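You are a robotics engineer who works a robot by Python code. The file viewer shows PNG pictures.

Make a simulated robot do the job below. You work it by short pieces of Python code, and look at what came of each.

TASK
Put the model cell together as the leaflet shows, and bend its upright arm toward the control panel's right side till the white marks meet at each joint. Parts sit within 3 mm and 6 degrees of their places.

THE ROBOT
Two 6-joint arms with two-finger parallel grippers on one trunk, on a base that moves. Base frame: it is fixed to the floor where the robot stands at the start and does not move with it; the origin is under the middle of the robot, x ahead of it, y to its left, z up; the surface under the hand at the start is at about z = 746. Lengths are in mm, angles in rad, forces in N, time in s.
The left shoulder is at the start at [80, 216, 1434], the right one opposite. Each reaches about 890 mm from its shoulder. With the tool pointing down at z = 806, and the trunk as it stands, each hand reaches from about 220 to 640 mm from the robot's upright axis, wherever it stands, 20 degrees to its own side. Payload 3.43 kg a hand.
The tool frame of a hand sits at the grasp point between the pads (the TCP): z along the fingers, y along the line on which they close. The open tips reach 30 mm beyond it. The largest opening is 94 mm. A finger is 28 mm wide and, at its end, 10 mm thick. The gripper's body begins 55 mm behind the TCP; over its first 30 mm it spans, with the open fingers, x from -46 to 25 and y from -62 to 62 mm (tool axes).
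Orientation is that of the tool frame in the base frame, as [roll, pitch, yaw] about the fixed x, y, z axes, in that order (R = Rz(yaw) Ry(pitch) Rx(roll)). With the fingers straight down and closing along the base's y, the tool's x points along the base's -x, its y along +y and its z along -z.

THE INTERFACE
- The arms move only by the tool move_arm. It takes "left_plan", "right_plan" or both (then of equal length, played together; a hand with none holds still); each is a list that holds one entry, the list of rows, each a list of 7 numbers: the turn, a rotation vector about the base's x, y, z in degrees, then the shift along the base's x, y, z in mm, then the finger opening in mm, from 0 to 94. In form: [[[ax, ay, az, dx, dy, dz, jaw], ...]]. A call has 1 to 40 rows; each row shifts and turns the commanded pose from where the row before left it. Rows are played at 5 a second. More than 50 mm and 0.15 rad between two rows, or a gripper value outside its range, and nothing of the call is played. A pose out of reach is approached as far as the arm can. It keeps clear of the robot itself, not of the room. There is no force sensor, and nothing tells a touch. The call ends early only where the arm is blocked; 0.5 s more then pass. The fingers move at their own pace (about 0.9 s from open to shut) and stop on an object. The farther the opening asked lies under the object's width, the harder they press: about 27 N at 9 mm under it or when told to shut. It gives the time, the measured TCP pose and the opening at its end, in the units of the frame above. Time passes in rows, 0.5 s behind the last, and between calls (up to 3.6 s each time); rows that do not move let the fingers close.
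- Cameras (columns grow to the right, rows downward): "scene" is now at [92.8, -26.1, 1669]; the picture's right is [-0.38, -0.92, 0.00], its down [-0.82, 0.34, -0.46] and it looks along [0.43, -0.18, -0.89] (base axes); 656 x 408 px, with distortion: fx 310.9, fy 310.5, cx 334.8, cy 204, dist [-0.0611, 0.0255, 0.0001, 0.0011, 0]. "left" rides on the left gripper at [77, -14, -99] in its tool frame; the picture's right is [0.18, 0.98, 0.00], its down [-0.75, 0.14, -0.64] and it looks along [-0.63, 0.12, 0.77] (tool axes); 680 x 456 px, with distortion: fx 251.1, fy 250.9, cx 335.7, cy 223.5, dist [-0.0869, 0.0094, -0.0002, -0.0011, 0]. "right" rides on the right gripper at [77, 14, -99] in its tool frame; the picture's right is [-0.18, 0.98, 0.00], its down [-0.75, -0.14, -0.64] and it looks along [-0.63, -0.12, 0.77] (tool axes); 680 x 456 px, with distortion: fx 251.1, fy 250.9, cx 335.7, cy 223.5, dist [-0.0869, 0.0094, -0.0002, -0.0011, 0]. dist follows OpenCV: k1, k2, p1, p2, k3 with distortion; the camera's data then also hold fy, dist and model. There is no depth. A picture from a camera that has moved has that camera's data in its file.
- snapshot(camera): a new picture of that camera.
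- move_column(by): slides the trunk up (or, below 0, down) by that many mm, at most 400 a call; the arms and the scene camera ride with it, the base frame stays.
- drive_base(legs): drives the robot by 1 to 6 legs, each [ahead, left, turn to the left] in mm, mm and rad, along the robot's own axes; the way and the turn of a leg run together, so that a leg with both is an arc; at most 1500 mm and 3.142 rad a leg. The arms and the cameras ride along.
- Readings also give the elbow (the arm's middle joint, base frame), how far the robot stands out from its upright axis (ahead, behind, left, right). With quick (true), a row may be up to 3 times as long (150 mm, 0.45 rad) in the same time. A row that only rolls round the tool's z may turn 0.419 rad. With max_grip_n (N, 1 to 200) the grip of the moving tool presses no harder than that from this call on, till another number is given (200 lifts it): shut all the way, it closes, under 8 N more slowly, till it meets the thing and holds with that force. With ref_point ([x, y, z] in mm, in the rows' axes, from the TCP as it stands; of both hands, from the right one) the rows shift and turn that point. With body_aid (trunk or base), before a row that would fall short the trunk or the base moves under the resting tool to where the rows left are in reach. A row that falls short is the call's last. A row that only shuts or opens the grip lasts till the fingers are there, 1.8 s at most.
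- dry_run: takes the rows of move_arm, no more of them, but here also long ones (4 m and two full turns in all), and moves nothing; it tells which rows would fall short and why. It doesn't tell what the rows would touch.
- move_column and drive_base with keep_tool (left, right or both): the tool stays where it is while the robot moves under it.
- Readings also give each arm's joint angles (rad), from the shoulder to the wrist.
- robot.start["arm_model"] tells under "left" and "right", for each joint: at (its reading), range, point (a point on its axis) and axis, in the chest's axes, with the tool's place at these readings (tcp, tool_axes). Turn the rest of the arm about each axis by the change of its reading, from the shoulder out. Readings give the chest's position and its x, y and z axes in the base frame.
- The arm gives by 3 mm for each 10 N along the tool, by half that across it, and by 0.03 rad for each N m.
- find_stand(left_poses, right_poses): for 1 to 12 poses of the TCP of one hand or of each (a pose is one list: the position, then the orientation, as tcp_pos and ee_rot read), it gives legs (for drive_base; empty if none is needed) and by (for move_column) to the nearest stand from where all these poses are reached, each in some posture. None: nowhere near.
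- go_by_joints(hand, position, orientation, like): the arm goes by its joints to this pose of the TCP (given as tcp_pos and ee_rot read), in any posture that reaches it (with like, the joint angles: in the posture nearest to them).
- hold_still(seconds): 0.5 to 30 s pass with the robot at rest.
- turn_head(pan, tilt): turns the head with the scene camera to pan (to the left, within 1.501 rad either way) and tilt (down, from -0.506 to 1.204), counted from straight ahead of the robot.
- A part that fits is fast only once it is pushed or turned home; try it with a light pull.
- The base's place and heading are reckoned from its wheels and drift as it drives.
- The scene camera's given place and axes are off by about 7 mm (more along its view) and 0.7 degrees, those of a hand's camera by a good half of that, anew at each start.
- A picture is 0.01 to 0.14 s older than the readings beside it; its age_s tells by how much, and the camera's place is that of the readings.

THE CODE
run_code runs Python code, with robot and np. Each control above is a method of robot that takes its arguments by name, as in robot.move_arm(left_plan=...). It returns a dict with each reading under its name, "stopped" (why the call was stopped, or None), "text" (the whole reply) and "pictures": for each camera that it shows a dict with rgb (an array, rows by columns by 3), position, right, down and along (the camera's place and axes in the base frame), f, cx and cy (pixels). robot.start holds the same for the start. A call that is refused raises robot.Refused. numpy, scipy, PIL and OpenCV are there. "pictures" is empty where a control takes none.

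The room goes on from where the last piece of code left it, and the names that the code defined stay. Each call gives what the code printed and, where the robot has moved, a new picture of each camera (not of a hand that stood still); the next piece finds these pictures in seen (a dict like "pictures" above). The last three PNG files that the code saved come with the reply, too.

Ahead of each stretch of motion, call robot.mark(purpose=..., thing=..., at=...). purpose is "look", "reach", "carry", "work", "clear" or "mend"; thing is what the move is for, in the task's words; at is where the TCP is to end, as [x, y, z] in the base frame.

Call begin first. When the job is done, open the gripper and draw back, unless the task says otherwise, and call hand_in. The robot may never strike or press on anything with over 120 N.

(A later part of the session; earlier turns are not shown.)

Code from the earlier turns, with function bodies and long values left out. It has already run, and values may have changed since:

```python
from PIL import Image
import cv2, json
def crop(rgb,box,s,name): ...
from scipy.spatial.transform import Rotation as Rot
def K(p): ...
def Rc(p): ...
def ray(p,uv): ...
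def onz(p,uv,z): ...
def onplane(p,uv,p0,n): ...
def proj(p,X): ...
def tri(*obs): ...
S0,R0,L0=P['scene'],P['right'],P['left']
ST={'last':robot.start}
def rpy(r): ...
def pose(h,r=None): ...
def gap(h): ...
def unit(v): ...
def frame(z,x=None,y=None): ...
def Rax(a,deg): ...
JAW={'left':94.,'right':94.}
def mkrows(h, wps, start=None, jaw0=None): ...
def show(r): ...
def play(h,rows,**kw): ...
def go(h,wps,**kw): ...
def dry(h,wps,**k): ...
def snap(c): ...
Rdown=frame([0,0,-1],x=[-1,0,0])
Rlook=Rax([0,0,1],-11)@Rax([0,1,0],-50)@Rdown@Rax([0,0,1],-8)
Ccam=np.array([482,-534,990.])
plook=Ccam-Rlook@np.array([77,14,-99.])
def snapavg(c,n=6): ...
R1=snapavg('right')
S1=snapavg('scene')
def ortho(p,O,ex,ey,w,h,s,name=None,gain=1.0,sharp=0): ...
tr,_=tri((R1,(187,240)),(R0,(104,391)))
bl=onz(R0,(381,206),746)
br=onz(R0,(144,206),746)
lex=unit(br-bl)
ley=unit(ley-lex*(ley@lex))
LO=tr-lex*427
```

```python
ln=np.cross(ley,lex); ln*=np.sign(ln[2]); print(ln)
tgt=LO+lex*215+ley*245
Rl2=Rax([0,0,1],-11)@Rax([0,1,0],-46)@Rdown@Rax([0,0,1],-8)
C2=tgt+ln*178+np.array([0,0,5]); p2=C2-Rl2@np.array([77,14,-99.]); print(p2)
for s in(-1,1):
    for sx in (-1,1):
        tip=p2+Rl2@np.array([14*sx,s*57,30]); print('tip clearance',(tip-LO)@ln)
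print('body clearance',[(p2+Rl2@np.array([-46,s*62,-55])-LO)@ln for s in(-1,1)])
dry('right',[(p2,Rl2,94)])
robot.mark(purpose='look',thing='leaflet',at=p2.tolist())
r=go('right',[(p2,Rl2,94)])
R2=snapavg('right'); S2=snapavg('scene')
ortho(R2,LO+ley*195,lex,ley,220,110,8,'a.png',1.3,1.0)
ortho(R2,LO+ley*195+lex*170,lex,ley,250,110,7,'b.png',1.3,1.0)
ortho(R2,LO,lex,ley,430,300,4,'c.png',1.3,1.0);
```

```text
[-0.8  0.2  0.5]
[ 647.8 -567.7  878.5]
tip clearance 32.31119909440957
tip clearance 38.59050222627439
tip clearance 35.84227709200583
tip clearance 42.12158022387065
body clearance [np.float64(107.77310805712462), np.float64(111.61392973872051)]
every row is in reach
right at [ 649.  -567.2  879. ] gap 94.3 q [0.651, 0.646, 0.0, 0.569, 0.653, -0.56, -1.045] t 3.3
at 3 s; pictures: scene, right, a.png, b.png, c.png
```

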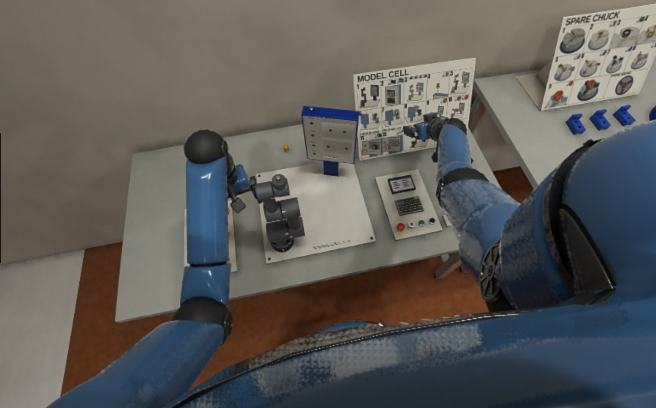

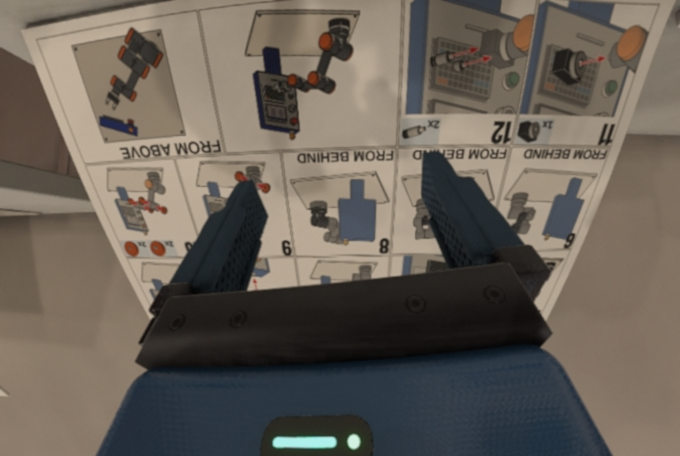

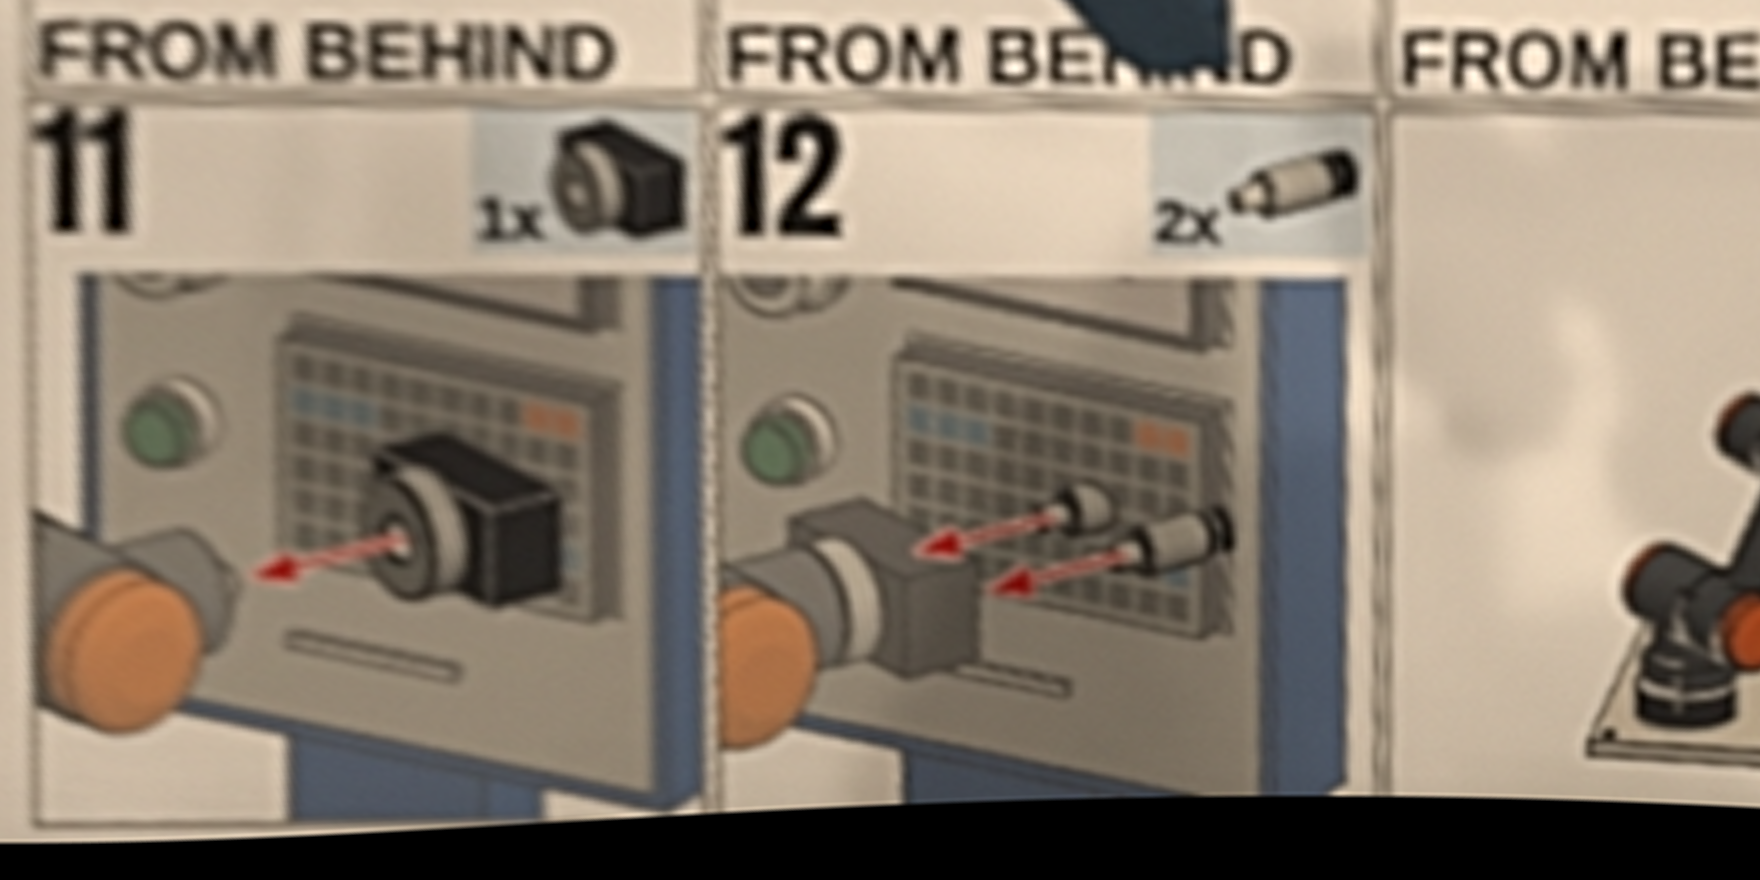

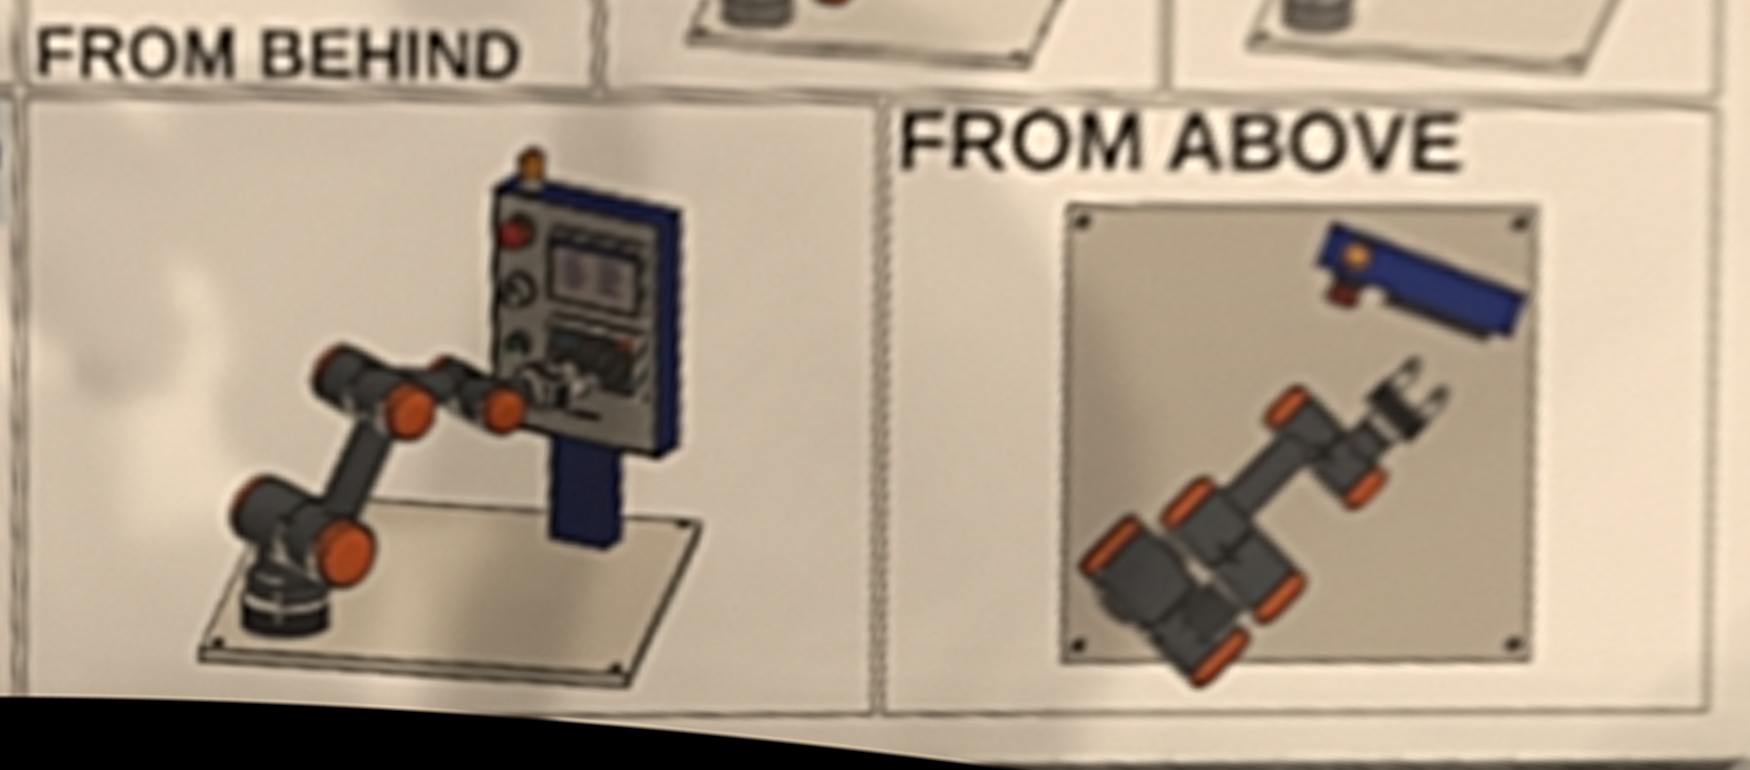

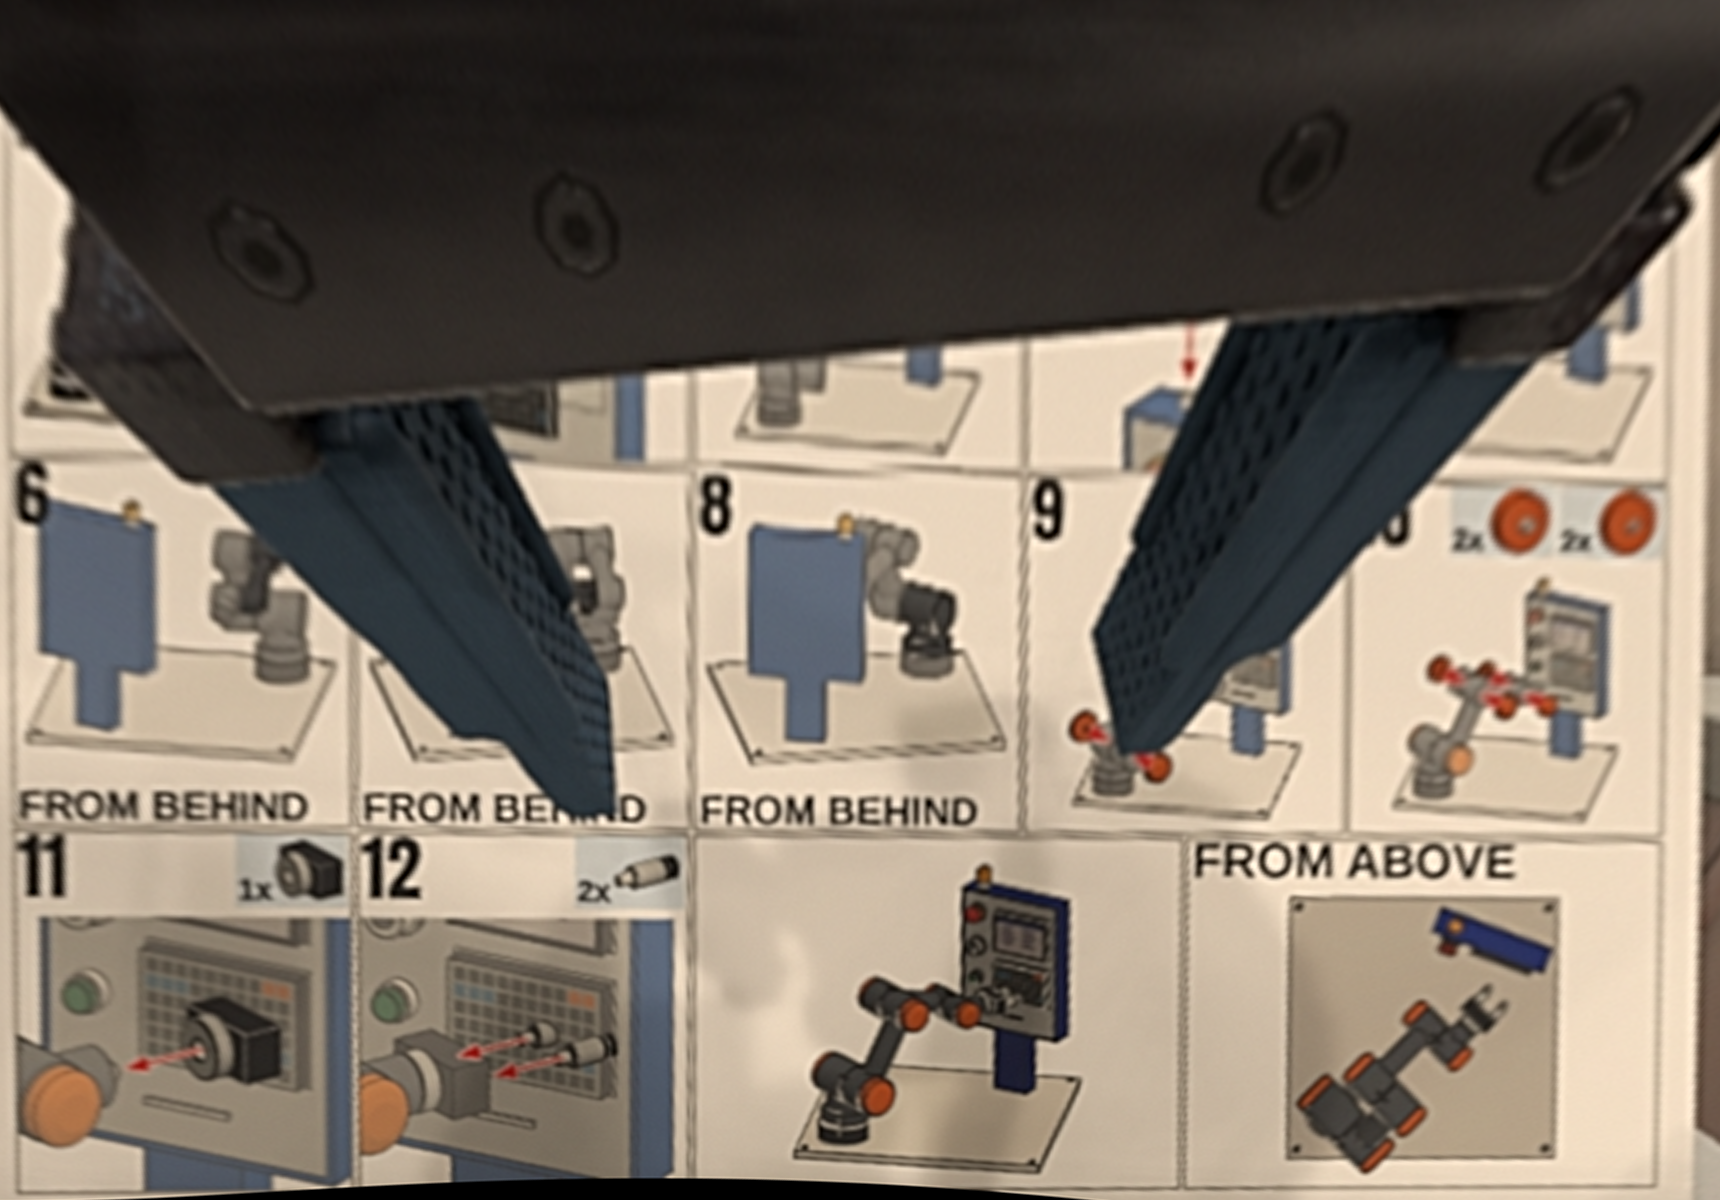

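```python
def zoom(p,box,s,name,marks=None,gain=1.0,grid=10,gamma=1.0,lines=None,sharp=0):
    x0,y0,x1,y1=box; src=p.get('rgbf',p['rgb'].astype(np.float32))
    if sharp: src=src+sharp*(src-cv2.GaussianBlur(src,(0,0),1.2))
    W,H=int((x1-x0)*s),int((y1-y0)*s)
    u,v=np.meshgrid(x0+np.arange(W)/s,y0+np.arange(H)/s)
    im=cv2.remap(src,u.astype(np.float32),v.astype(np.float32),cv2.INTER_CUBIC)
    im=np.ascontiguousarray(np.clip(255*(np.clip(im*gain,0,None)/255)**gamma,0,255).astype(np.uint8))
    if grid:
        for g in range(int(np.ceil(x0/grid))*grid,int(x1),grid):
            X=int((g-x0)*s); cv2.line(im,(X,0),(X,8),(255,255,0),1); cv2.putText(im,str(g),(X-12,20),0,0.4,(255,255,0),1)
        for g in range(int(np.ceil(y0/grid))*grid,int(y1),grid):
            Y=int((g-y0)*s); cv2.line(im,(0,Y),(8,Y),(255,255,0),1); cv2.putText(im,str(g),(10,Y+4),0,0.4,(255,255,0),1)
    if marks is not None:
        for m in marks:
            if np.all(np.abs(m)<5000): cv2.drawMarker(im,(int(round((m[0]-x0)*s)),int(round((m[1]-y0)*s))),(0,255,0),cv2.MARKER_CROSS,10,1)
    if lines is not None:
        cols=[(0,255,0),(0,255,255),(255,0,255),(255,255,0)]
        for i,l in enumerate(lines):
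            q=((np.array(l)-[x0,y0])*s*16).round().astype(np.int32); cv2.polylines(im,[q],False,cols[i%4 if len(lines)<5 else 0],1,cv2.LINE_AA,4)
    if name: Image.fromarray(im).save(name)
    return im
zoom(R0,(220,0,380,170),6,'a.png')
zoom(S2,(370,160,450,245),12,'b.png')
zoom(S2,(245,95,385,270),7,'c.png');
```

```text
at 3 s; pictures: a.png, b.png, c.png
```

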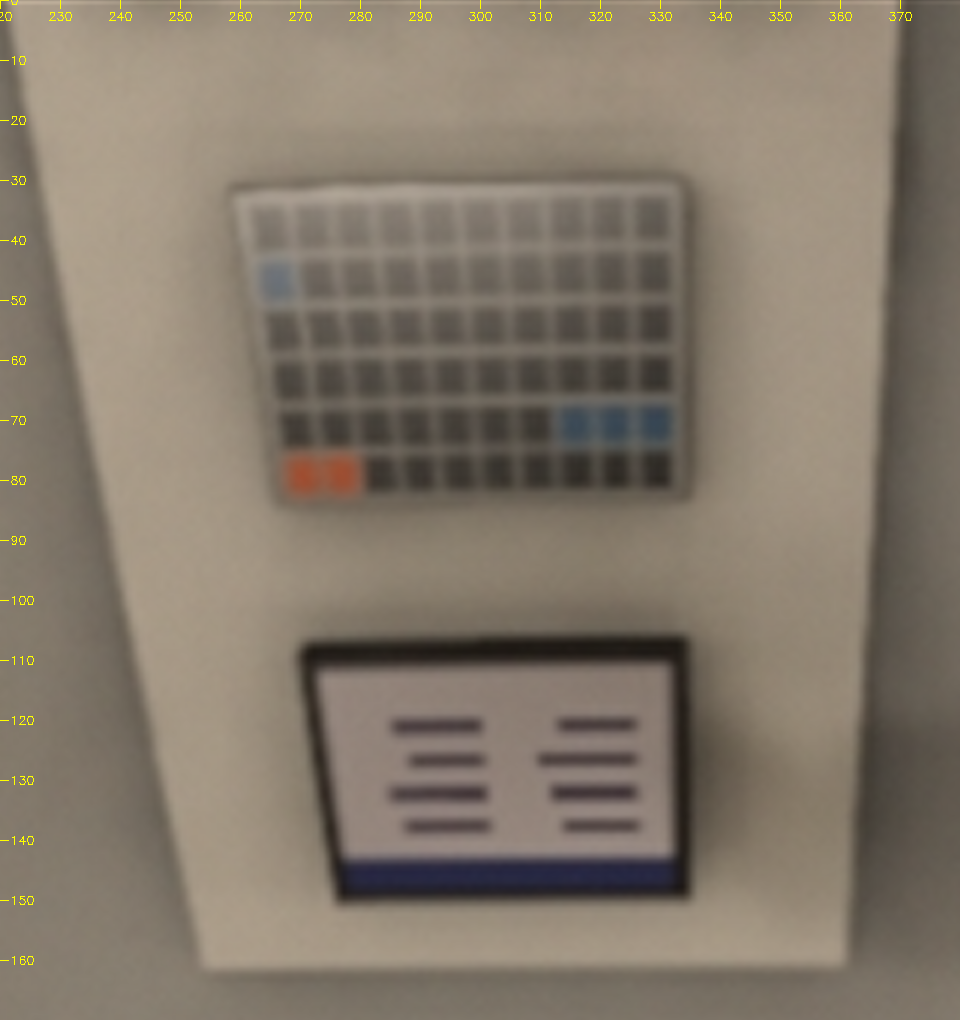

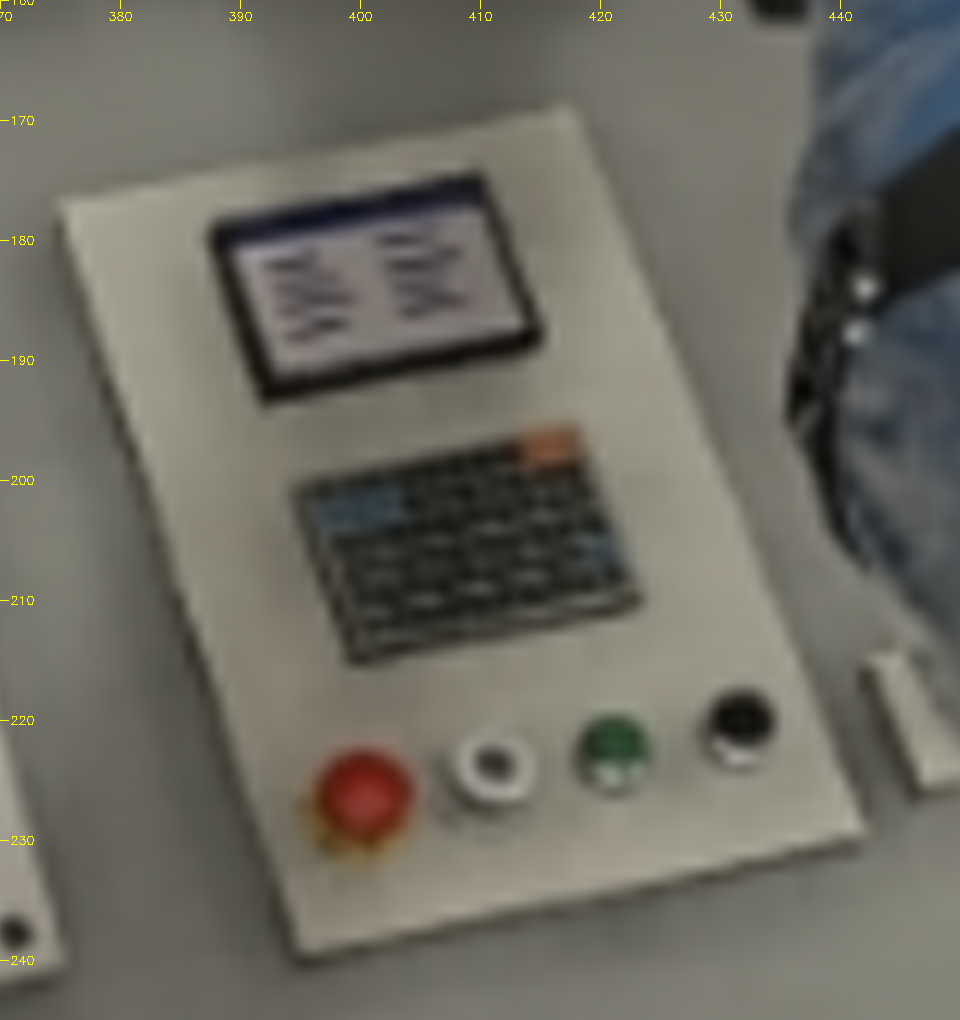

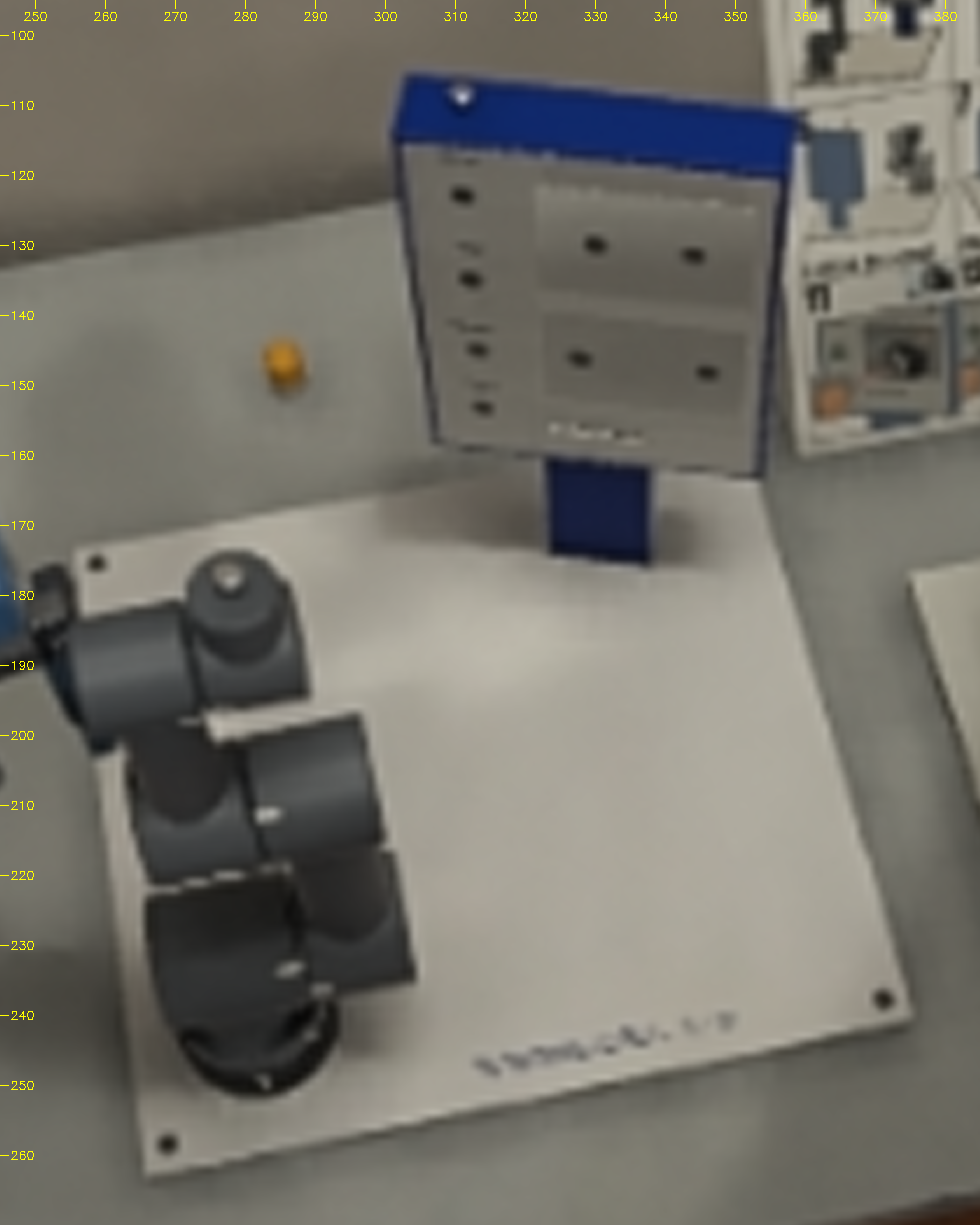

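```python
for z in (765,775,785):
    k=[onz(R0,u,z) for u in [(258.5,31.5),(334.5,29.5),(335,83),(267,84.3)]]
    s=[onz(R0,u,z) for u in [(270,107.8),(335,106.3),(335,150),(276,150.7)]]
    f=lambda k:[round(np.linalg.norm(k[i]-k[(i+1)%4]),1) for i in range(4)]
    print(z,np.mean(k,0),f(k),np.mean(s,0),f(s), np.degrees(np.arctan2(*(k[2]-k[1])[1::-1])))
print('tray',tri((S2,(375,177)),(R0,(361,161))),tri((S2,(417.5,168.7)),(R0,(253.7,161.3))))
print('orange',tri((S2,(415.8,197.5)),(R0,(273.8,79))))
# panel from scene: post foot on plate z~756
for z in(752,758):
    a=onz(S2,(323.5,174),z);b=onz(S2,(338,175.8),z);print(a,b)
pn=np.array([np.cos(np.radians(-31)),np.sin(np.radians(-31)),0])
p0=(a+b)/2-pn*5
for nm,u in dict(h1=(311,122.8),h2=(312.2,134.8),h3=(313.2,145),h4=(314,153.2),s1=(330,129.9),s2=(344,131.4),k1=(327.8,146.2),k2=(346,148.2),tl=(301,114.5),tr=(358,120.5),bl=(306.5,158.3),br=(354,163)).items():
    print(nm,onplane(S2,u,p0,pn))
zoom(R0,(400,180,680,430),4,'a.png',gain=1.3,grid=20)
zoom(R0,(130,140,560,320),4,'b.png',gain=2.5,grid=20);
```

```text
765 [ 444.5 -430.5  765. ] [np.float64(83.4), np.float64(54.9), np.float64(82.4), np.float64(54.9)] [ 527.4 -446.2  765. ] [np.float64(82.8), np.float64(59.0), np.float64(83.2), np.float64(58.5)] -10.325832877644444
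775 [ 443.8 -429.1  775. ] [np.float64(80.9), np.float64(53.2), np.float64(79.9), np.float64(53.3)] [ 524.3 -444.3  775. ] [np.float64(80.3), np.float64(57.2), np.float64(80.7), np.float64(56.7)] -10.325832877644457
785 [ 443.1 -427.7  785. ] [np.float64(78.4), np.float64(51.6), np.float64(77.5), np.float64(51.6)] [ 521.1 -442.4  785. ] [np.float64(77.8), np.float64(55.5), np.float64(78.2), np.float64(55.0)] -10.325832877644459
tray (array([ 581.7, -377.7,  760. ]), array([7.2, 7.2])) (array([ 581.1, -561.6,  699.7]), array([4.5, 4.5]))
orange (array([ 461.1, -476.8,  733.9]), array([4.3, 4.3]))
[ 658.3 -218.8  752. ] [ 631.9 -262.8  752. ]
[ 654.6 -217.5  758. ] [ 628.4 -261.2  758. ]
h1 [ 663.6 -192.9 1017.8]
h2 [ 663.5 -193.   967.4]
h3 [ 663.5 -193.1  920.4]
h4 [ 663.5 -193.1  879.4]
s1 [ 636.5 -238.   997.3]
s2 [ 616.2 -271.8  997.6]
k1 [ 640.5 -231.4  922.9]
k2 [ 612.1 -278.7  923.5]
tl [ 676.6 -171.2 1046.1]
tr [ 597.7 -302.6 1047. ]
bl [ 677.2 -170.3  847. ]
br [ 597.7 -302.6  852.7]
at 3 s; pictures: a.png, b.png
```

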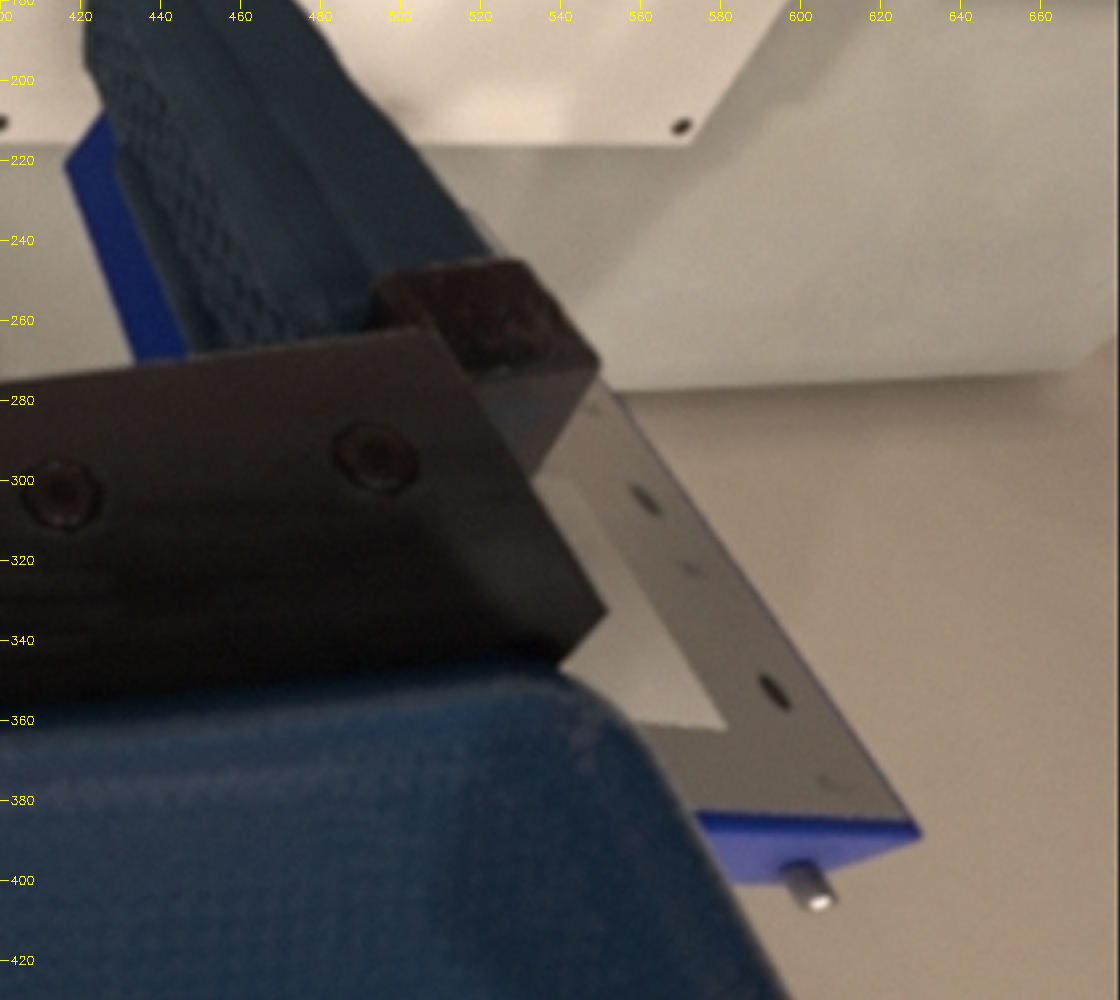

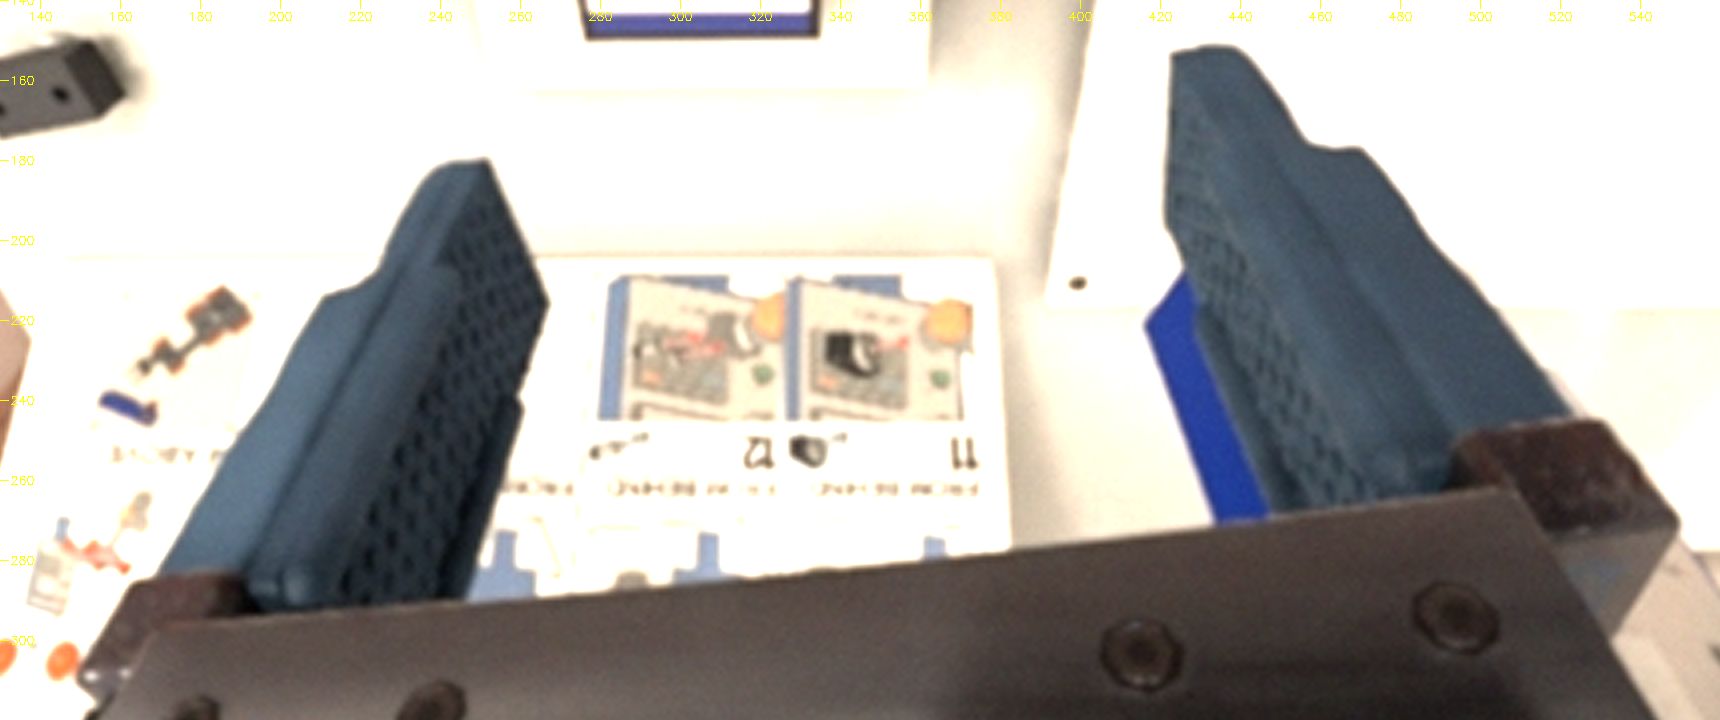

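```python
VIEWS={}
def keep(name,c,n=5):
    p=snapavg(c,n); p['cam']=c
    if c!='scene':
        p['tp'],p['tR']=pose(c)
    p['st']={k:v for k,v in ST['last'].items() if k not in('pictures','text','arm_model')}
    VIEWS[name]=p; return p
for n,p,c in(('R0',R0,'right'),('R1',R1,'right'),('R2',R2,'right'),('L0',L0,'left'),('S0',S0,'scene'),('S1',S1,'scene'),('S2',S2,'scene')):
    p['cam']=c; VIEWS[n]=p
L0b=keep('L0b','left')
Rtray=Rax([0,0,1],-10.5)@Rdown
pk=np.array([443,-429,890.])
robot.mark(purpose='reach',thing='keypad',at=[443,-429,795])
r=go('right',[(pk,Rtray,94)])
R3=keep('R3','right'); S3=keep('S3','scene')
zoom(R3,(0,0,680,300),2.6,'a.png',grid=20);
```

```text
right at [ 441.4 -429.9  890.6] gap 94.3 q [0.531, 0.178, 0.0, 1.546, -0.003, -1.723, -0.346] t 5.1
at 5 s; pictures: scene, right, a.png
```

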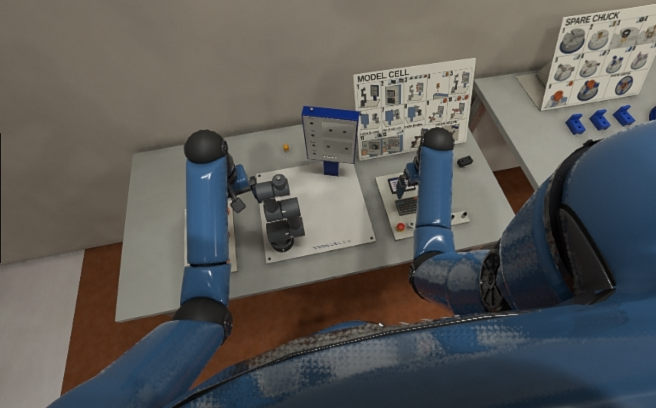

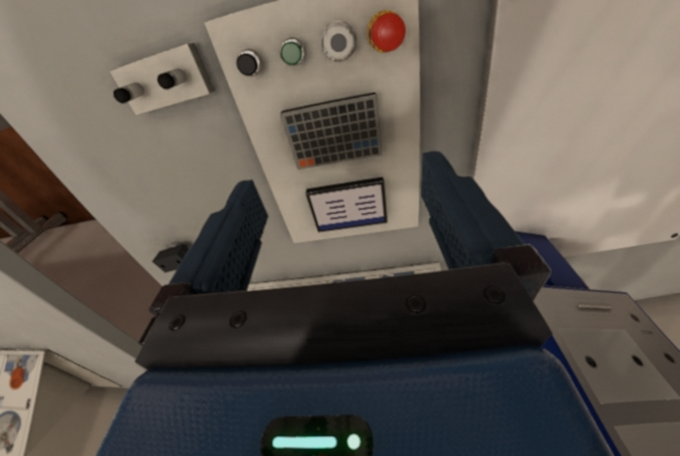

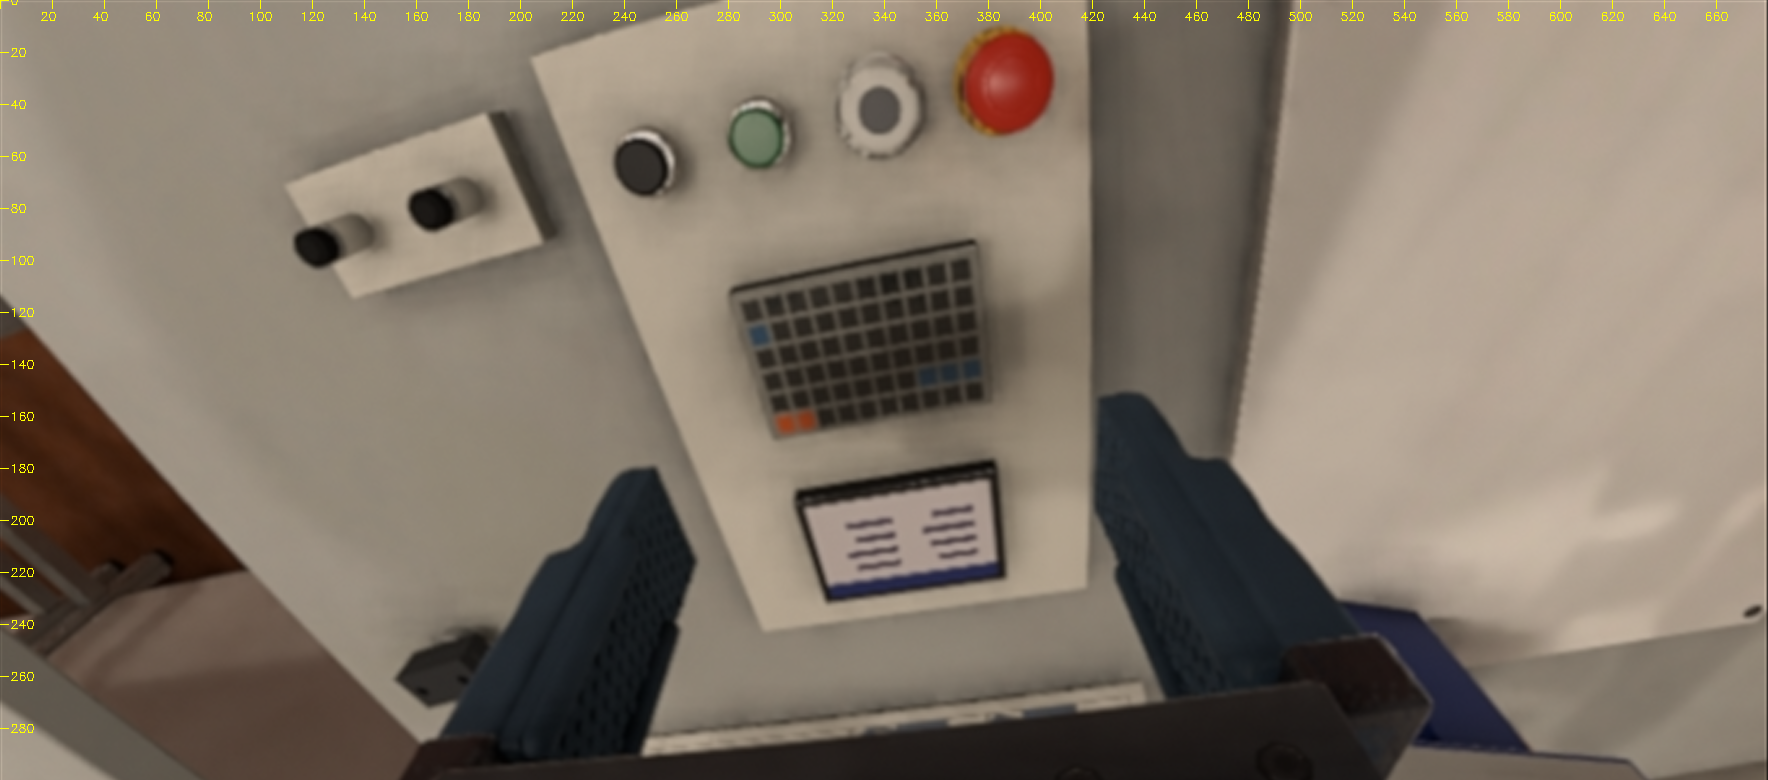

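```python
np.set_printoptions(precision=2,suppress=True,linewidth=160)
R0['tp'],R0['tR']=pose('right',robot.start); L0['tp'],L0['tR']=pose('left',robot.start)
for n in('R0','R3','L0','L0b'):
    p=VIEWS[n]; print(n,p['tR'].T@(p['position']-p['tp']),np.degrees(Rot.from_matrix(p['tR'].T@Rc(p)).as_rotvec()),p['position'],p['tp'])
s=robot.snapshot(camera='right'); print(s['text']); print(s.keys())
for i in range(3):
    s=robot.snapshot(camera='right'); print(s['pictures']['right']['position'],s['pictures']['right']['along'].round(4).tolist(),s.get('right_tcp_pos'))
print(ST['last']['text'])
for n in ('S0','S1','S2','S3'): print(VIEWS[n]['position'],VIEWS[n]['along'].tolist())
```

```text
R0 [ 76.91  17.21 -99.73] [-29.07 -34.9   96.15] [ 420.8 -383.  1099. ] [ 497.7 -400.4  999.3]
R3 [ 76.05  16.43 -98.58] [-29.06 -34.95  96.1 ] [ 369.8 -399.2  989.1] [ 441.4 -429.9  890.6]
L0 [ 76.58 -13.26 -99.01] [-33.19 -27.53  75.83] [ 452.2   47.4 1099. ] [ 528.8   60.6 1000. ]
L0b [ 76.58 -13.26 -99.01] [-33.19 -27.52  75.84] [ 452.2   47.4 1099.1] [ 528.8   60.6 1000.1]
taken
dict_keys(['stopped', 'text', 'taken', 'pictures'])
[ 369.8 -399.2  989.1] [0.5985, -0.2369, -0.7653] None
[ 369.8 -399.2  989.1] [0.5985, -0.2369, -0.7653] None
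[ 369.8 -399.2  989.1] [0.5985, -0.2369, -0.7653] None
time_s: 5.1
left_tcp_pos: [528.6, 60.9, 1000.3]
left_ee_rot: [3.141, 0.0, 3.14]
left_finger_gap: 94.0
left_joint angles: [-0.332, 0.379, 0.0, 1.607, 0.0, -1.988, 0.332]
left_elbow: [239.5, 161.7, 1112.5]
right_tcp_pos: [441.4, -429.9, 890.6]
right_ee_rot: [-3.137, 0.0, 2.955]
right_finger_gap: 94.3
right_joint angles: [0.531, 0.178, 0.0, 1.546, -0.003, -1.723, -0.346]
right_elbow: [166.1, -270.1, 1083.2]
right joints allow a turn about the tool's z of: [3.316, -2.618]
trunk travel left (down, up): [-765.0, 75.0]
robot x, y, heading: [0.4, -0.1, 0.001]
stands out: [578.0, 332.0, 305.0, 493.0]
chest position: [-0.4, 0.4, 1433.8]
chest axes: [[1.0, 0.0, 0.0001], [0.0, 1.0, -0.0002], [-0.0001, 0.0002, 1.0]]
head pan, tilt: [-0.394, 1.091]
[  92.8  -26.1 1669. ] [0.4264, -0.1776, -0.8869]
[  92.6  -25.9 1669. ] [0.4265, -0.1777, -0.8869]
[  92.7  -26.1 1669. ] [0.4264, -0.1776, -0.8869]
[  92.3  -25.7 1669. ] [0.4267, -0.1778, -0.8867]
at 5 s; pictures: none, as the robot has not moved
```

```python
from scipy.optimize import least_squares
from scipy.sparse import lil_matrix
def gray(p): return p.get('rgbf',p['rgb'].astype(np.float32)).mean(2)
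def blob(p,uv,r=6,dark=True,img=None,frac=0.5):
    g=gray(p) if img is None else img; s=6; c=np.array(uv,float)
    for it in range(3):
        n=int(r*s); a=np.arange(-n,n+1)/s; u,v=np.meshgrid(c[0]+a,c[1]+a)
        w=cv2.remap(g,u.astype(np.float32),v.astype(np.float32),cv2.INTER_CUBIC,borderMode=cv2.BORDER_REPLICATE)
        if dark: w=-w
        rr=np.hypot(u-c[0],v-c[1]); bg=np.median(w[(rr>r*.85)&(rr<r)]); pk=w[rr<r*.5].max()
        m=((w>bg+(pk-bg)*frac)&(rr<r)).astype(np.uint8); _,lab=cv2.connectedComponents(m)
        l=lab[np.unravel_index(np.argmax(np.where(rr<r*.5,w,-1e9)),w.shape)]
        c=np.array([u[lab==l].mean(),v[lab==l].mean()])
    return c
GM=np.zeros((456,680),np.uint8)
cv2.fillPoly(GM,[np.array([(90,456),(130,360),(150,285),(210,210),(236,176),(256,176),(272,216),(252,286),(440,266),(416,196),(418,148),(445,148),(472,174),(555,270),(560,350),(620,456)])],1)
def valid(p,uv):
    uv=np.asarray(uv); h,w=p['rgb'].shape[:2]; ok=(uv[:,0]>3)&(uv[:,0]<w-4)&(uv[:,1]>3)&(uv[:,1]<h-4)
    if p['cam']!='scene':
        m=GM if p['cam']=='right' else GML
        ok&=m[np.clip(uv[:,1],0,h-1).astype(int),np.clip(uv[:,0],0,w-1).astype(int)]==0
    return ok
GML=GM[:,::-1].copy(); GML=cv2.dilate(GML,np.ones((15,15),np.uint8))
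OBS={}  # point -> {view:uv}
def add(pt,view,uv,sig=0.4): OBS.setdefault(pt,{})[view]=(np.array(uv,float),sig)
def planar(tag,names,O,ex,ey,w,h,s,half,step,search=6,thr=0.85,blur=0):
    ims={n:ortho(VIEWS[n],O,ex,ey,w,h,s).astype(np.float32).mean(2) for n in names}
    if blur: ims={n:cv2.GaussianBlur(i,(0,0),blur*s) for n,i in ims.items()}
    H=int(half*s);Sr=int(search*s);cnt=0
    W3=lambda a,b:np.array(O)+np.array(ex)*a/s+np.array(ey)*b/s
    for y in range(H+Sr,int(h*s)-H-Sr,int(step*s)):
        for x in range(H+Sr,int(w*s)-H-Sr,int(step*s)):
            vs=[n for n in names if valid(VIEWS[n],proj(VIEWS[n],[W3(x+a*(H+s),y+b*(H+s)) for a in(-1,0,1) for b in(-1,0,1)])).all()]
            if len(vs)<2: continue
            T=ims[vs[0]][y-H:y+H+1,x-H:x+H+1]; gy,gx=np.gradient(T); ev=np.linalg.eigvalsh([[ (gx*gx).mean(),(gx*gy).mean()],[(gx*gy).mean(),(gy*gy).mean()]])
            if ev[0]*s*s<6 or ev[0]<0.2*ev[1]: continue
            got={}
            for n in vs[1:]:
                c=cv2.matchTemplate(ims[n][y-H-Sr:y+H+Sr+1,x-H-Sr:x+H+Sr+1],T,cv2.TM_CCOEFF_NORMED); j,i=np.unravel_index(c.argmax(),c.shape)
                if c.max()<thr or min(i,j)==0 or max(i,j)==2*Sr: continue
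                dx=.5*(c[j,i-1]-c[j,i+1])/(c[j,i-1]-2*c[j,i]+c[j,i+1]); dy=.5*(c[j-1,i]-c[j+1,i])/(c[j-1,i]-2*c[j,i]+c[j+1,i])
                got[n]=proj(VIEWS[n],W3(x+i+dx-Sr,y+j+dy-Sr))[0]
            if got:
                k=f'{tag}{x}_{y}'; add(k,vs[0],proj(VIEWS[vs[0]],W3(x,y))[0]); cnt+=1
                for n in got: add(k,n,got[n])
    print(tag,cnt)
planar('lf',['R2','R1','R0'],LO,lex,ley,430,302,2,11,18,blur=0.7)
planar('ls',['S3','R2','R1','R0'],LO,lex,ley,430,302,1,22,35,search=18,blur=2.5,thr=0.8)
zoom(R3,(540,220,680,456),5,'a.png',gain=1.3)
zoom(R3,(200,0,430,260),5,'b.png',gain=1.2);
```

```text
lf 84
ls 34
at 5 s; pictures: a.png, b.png
```

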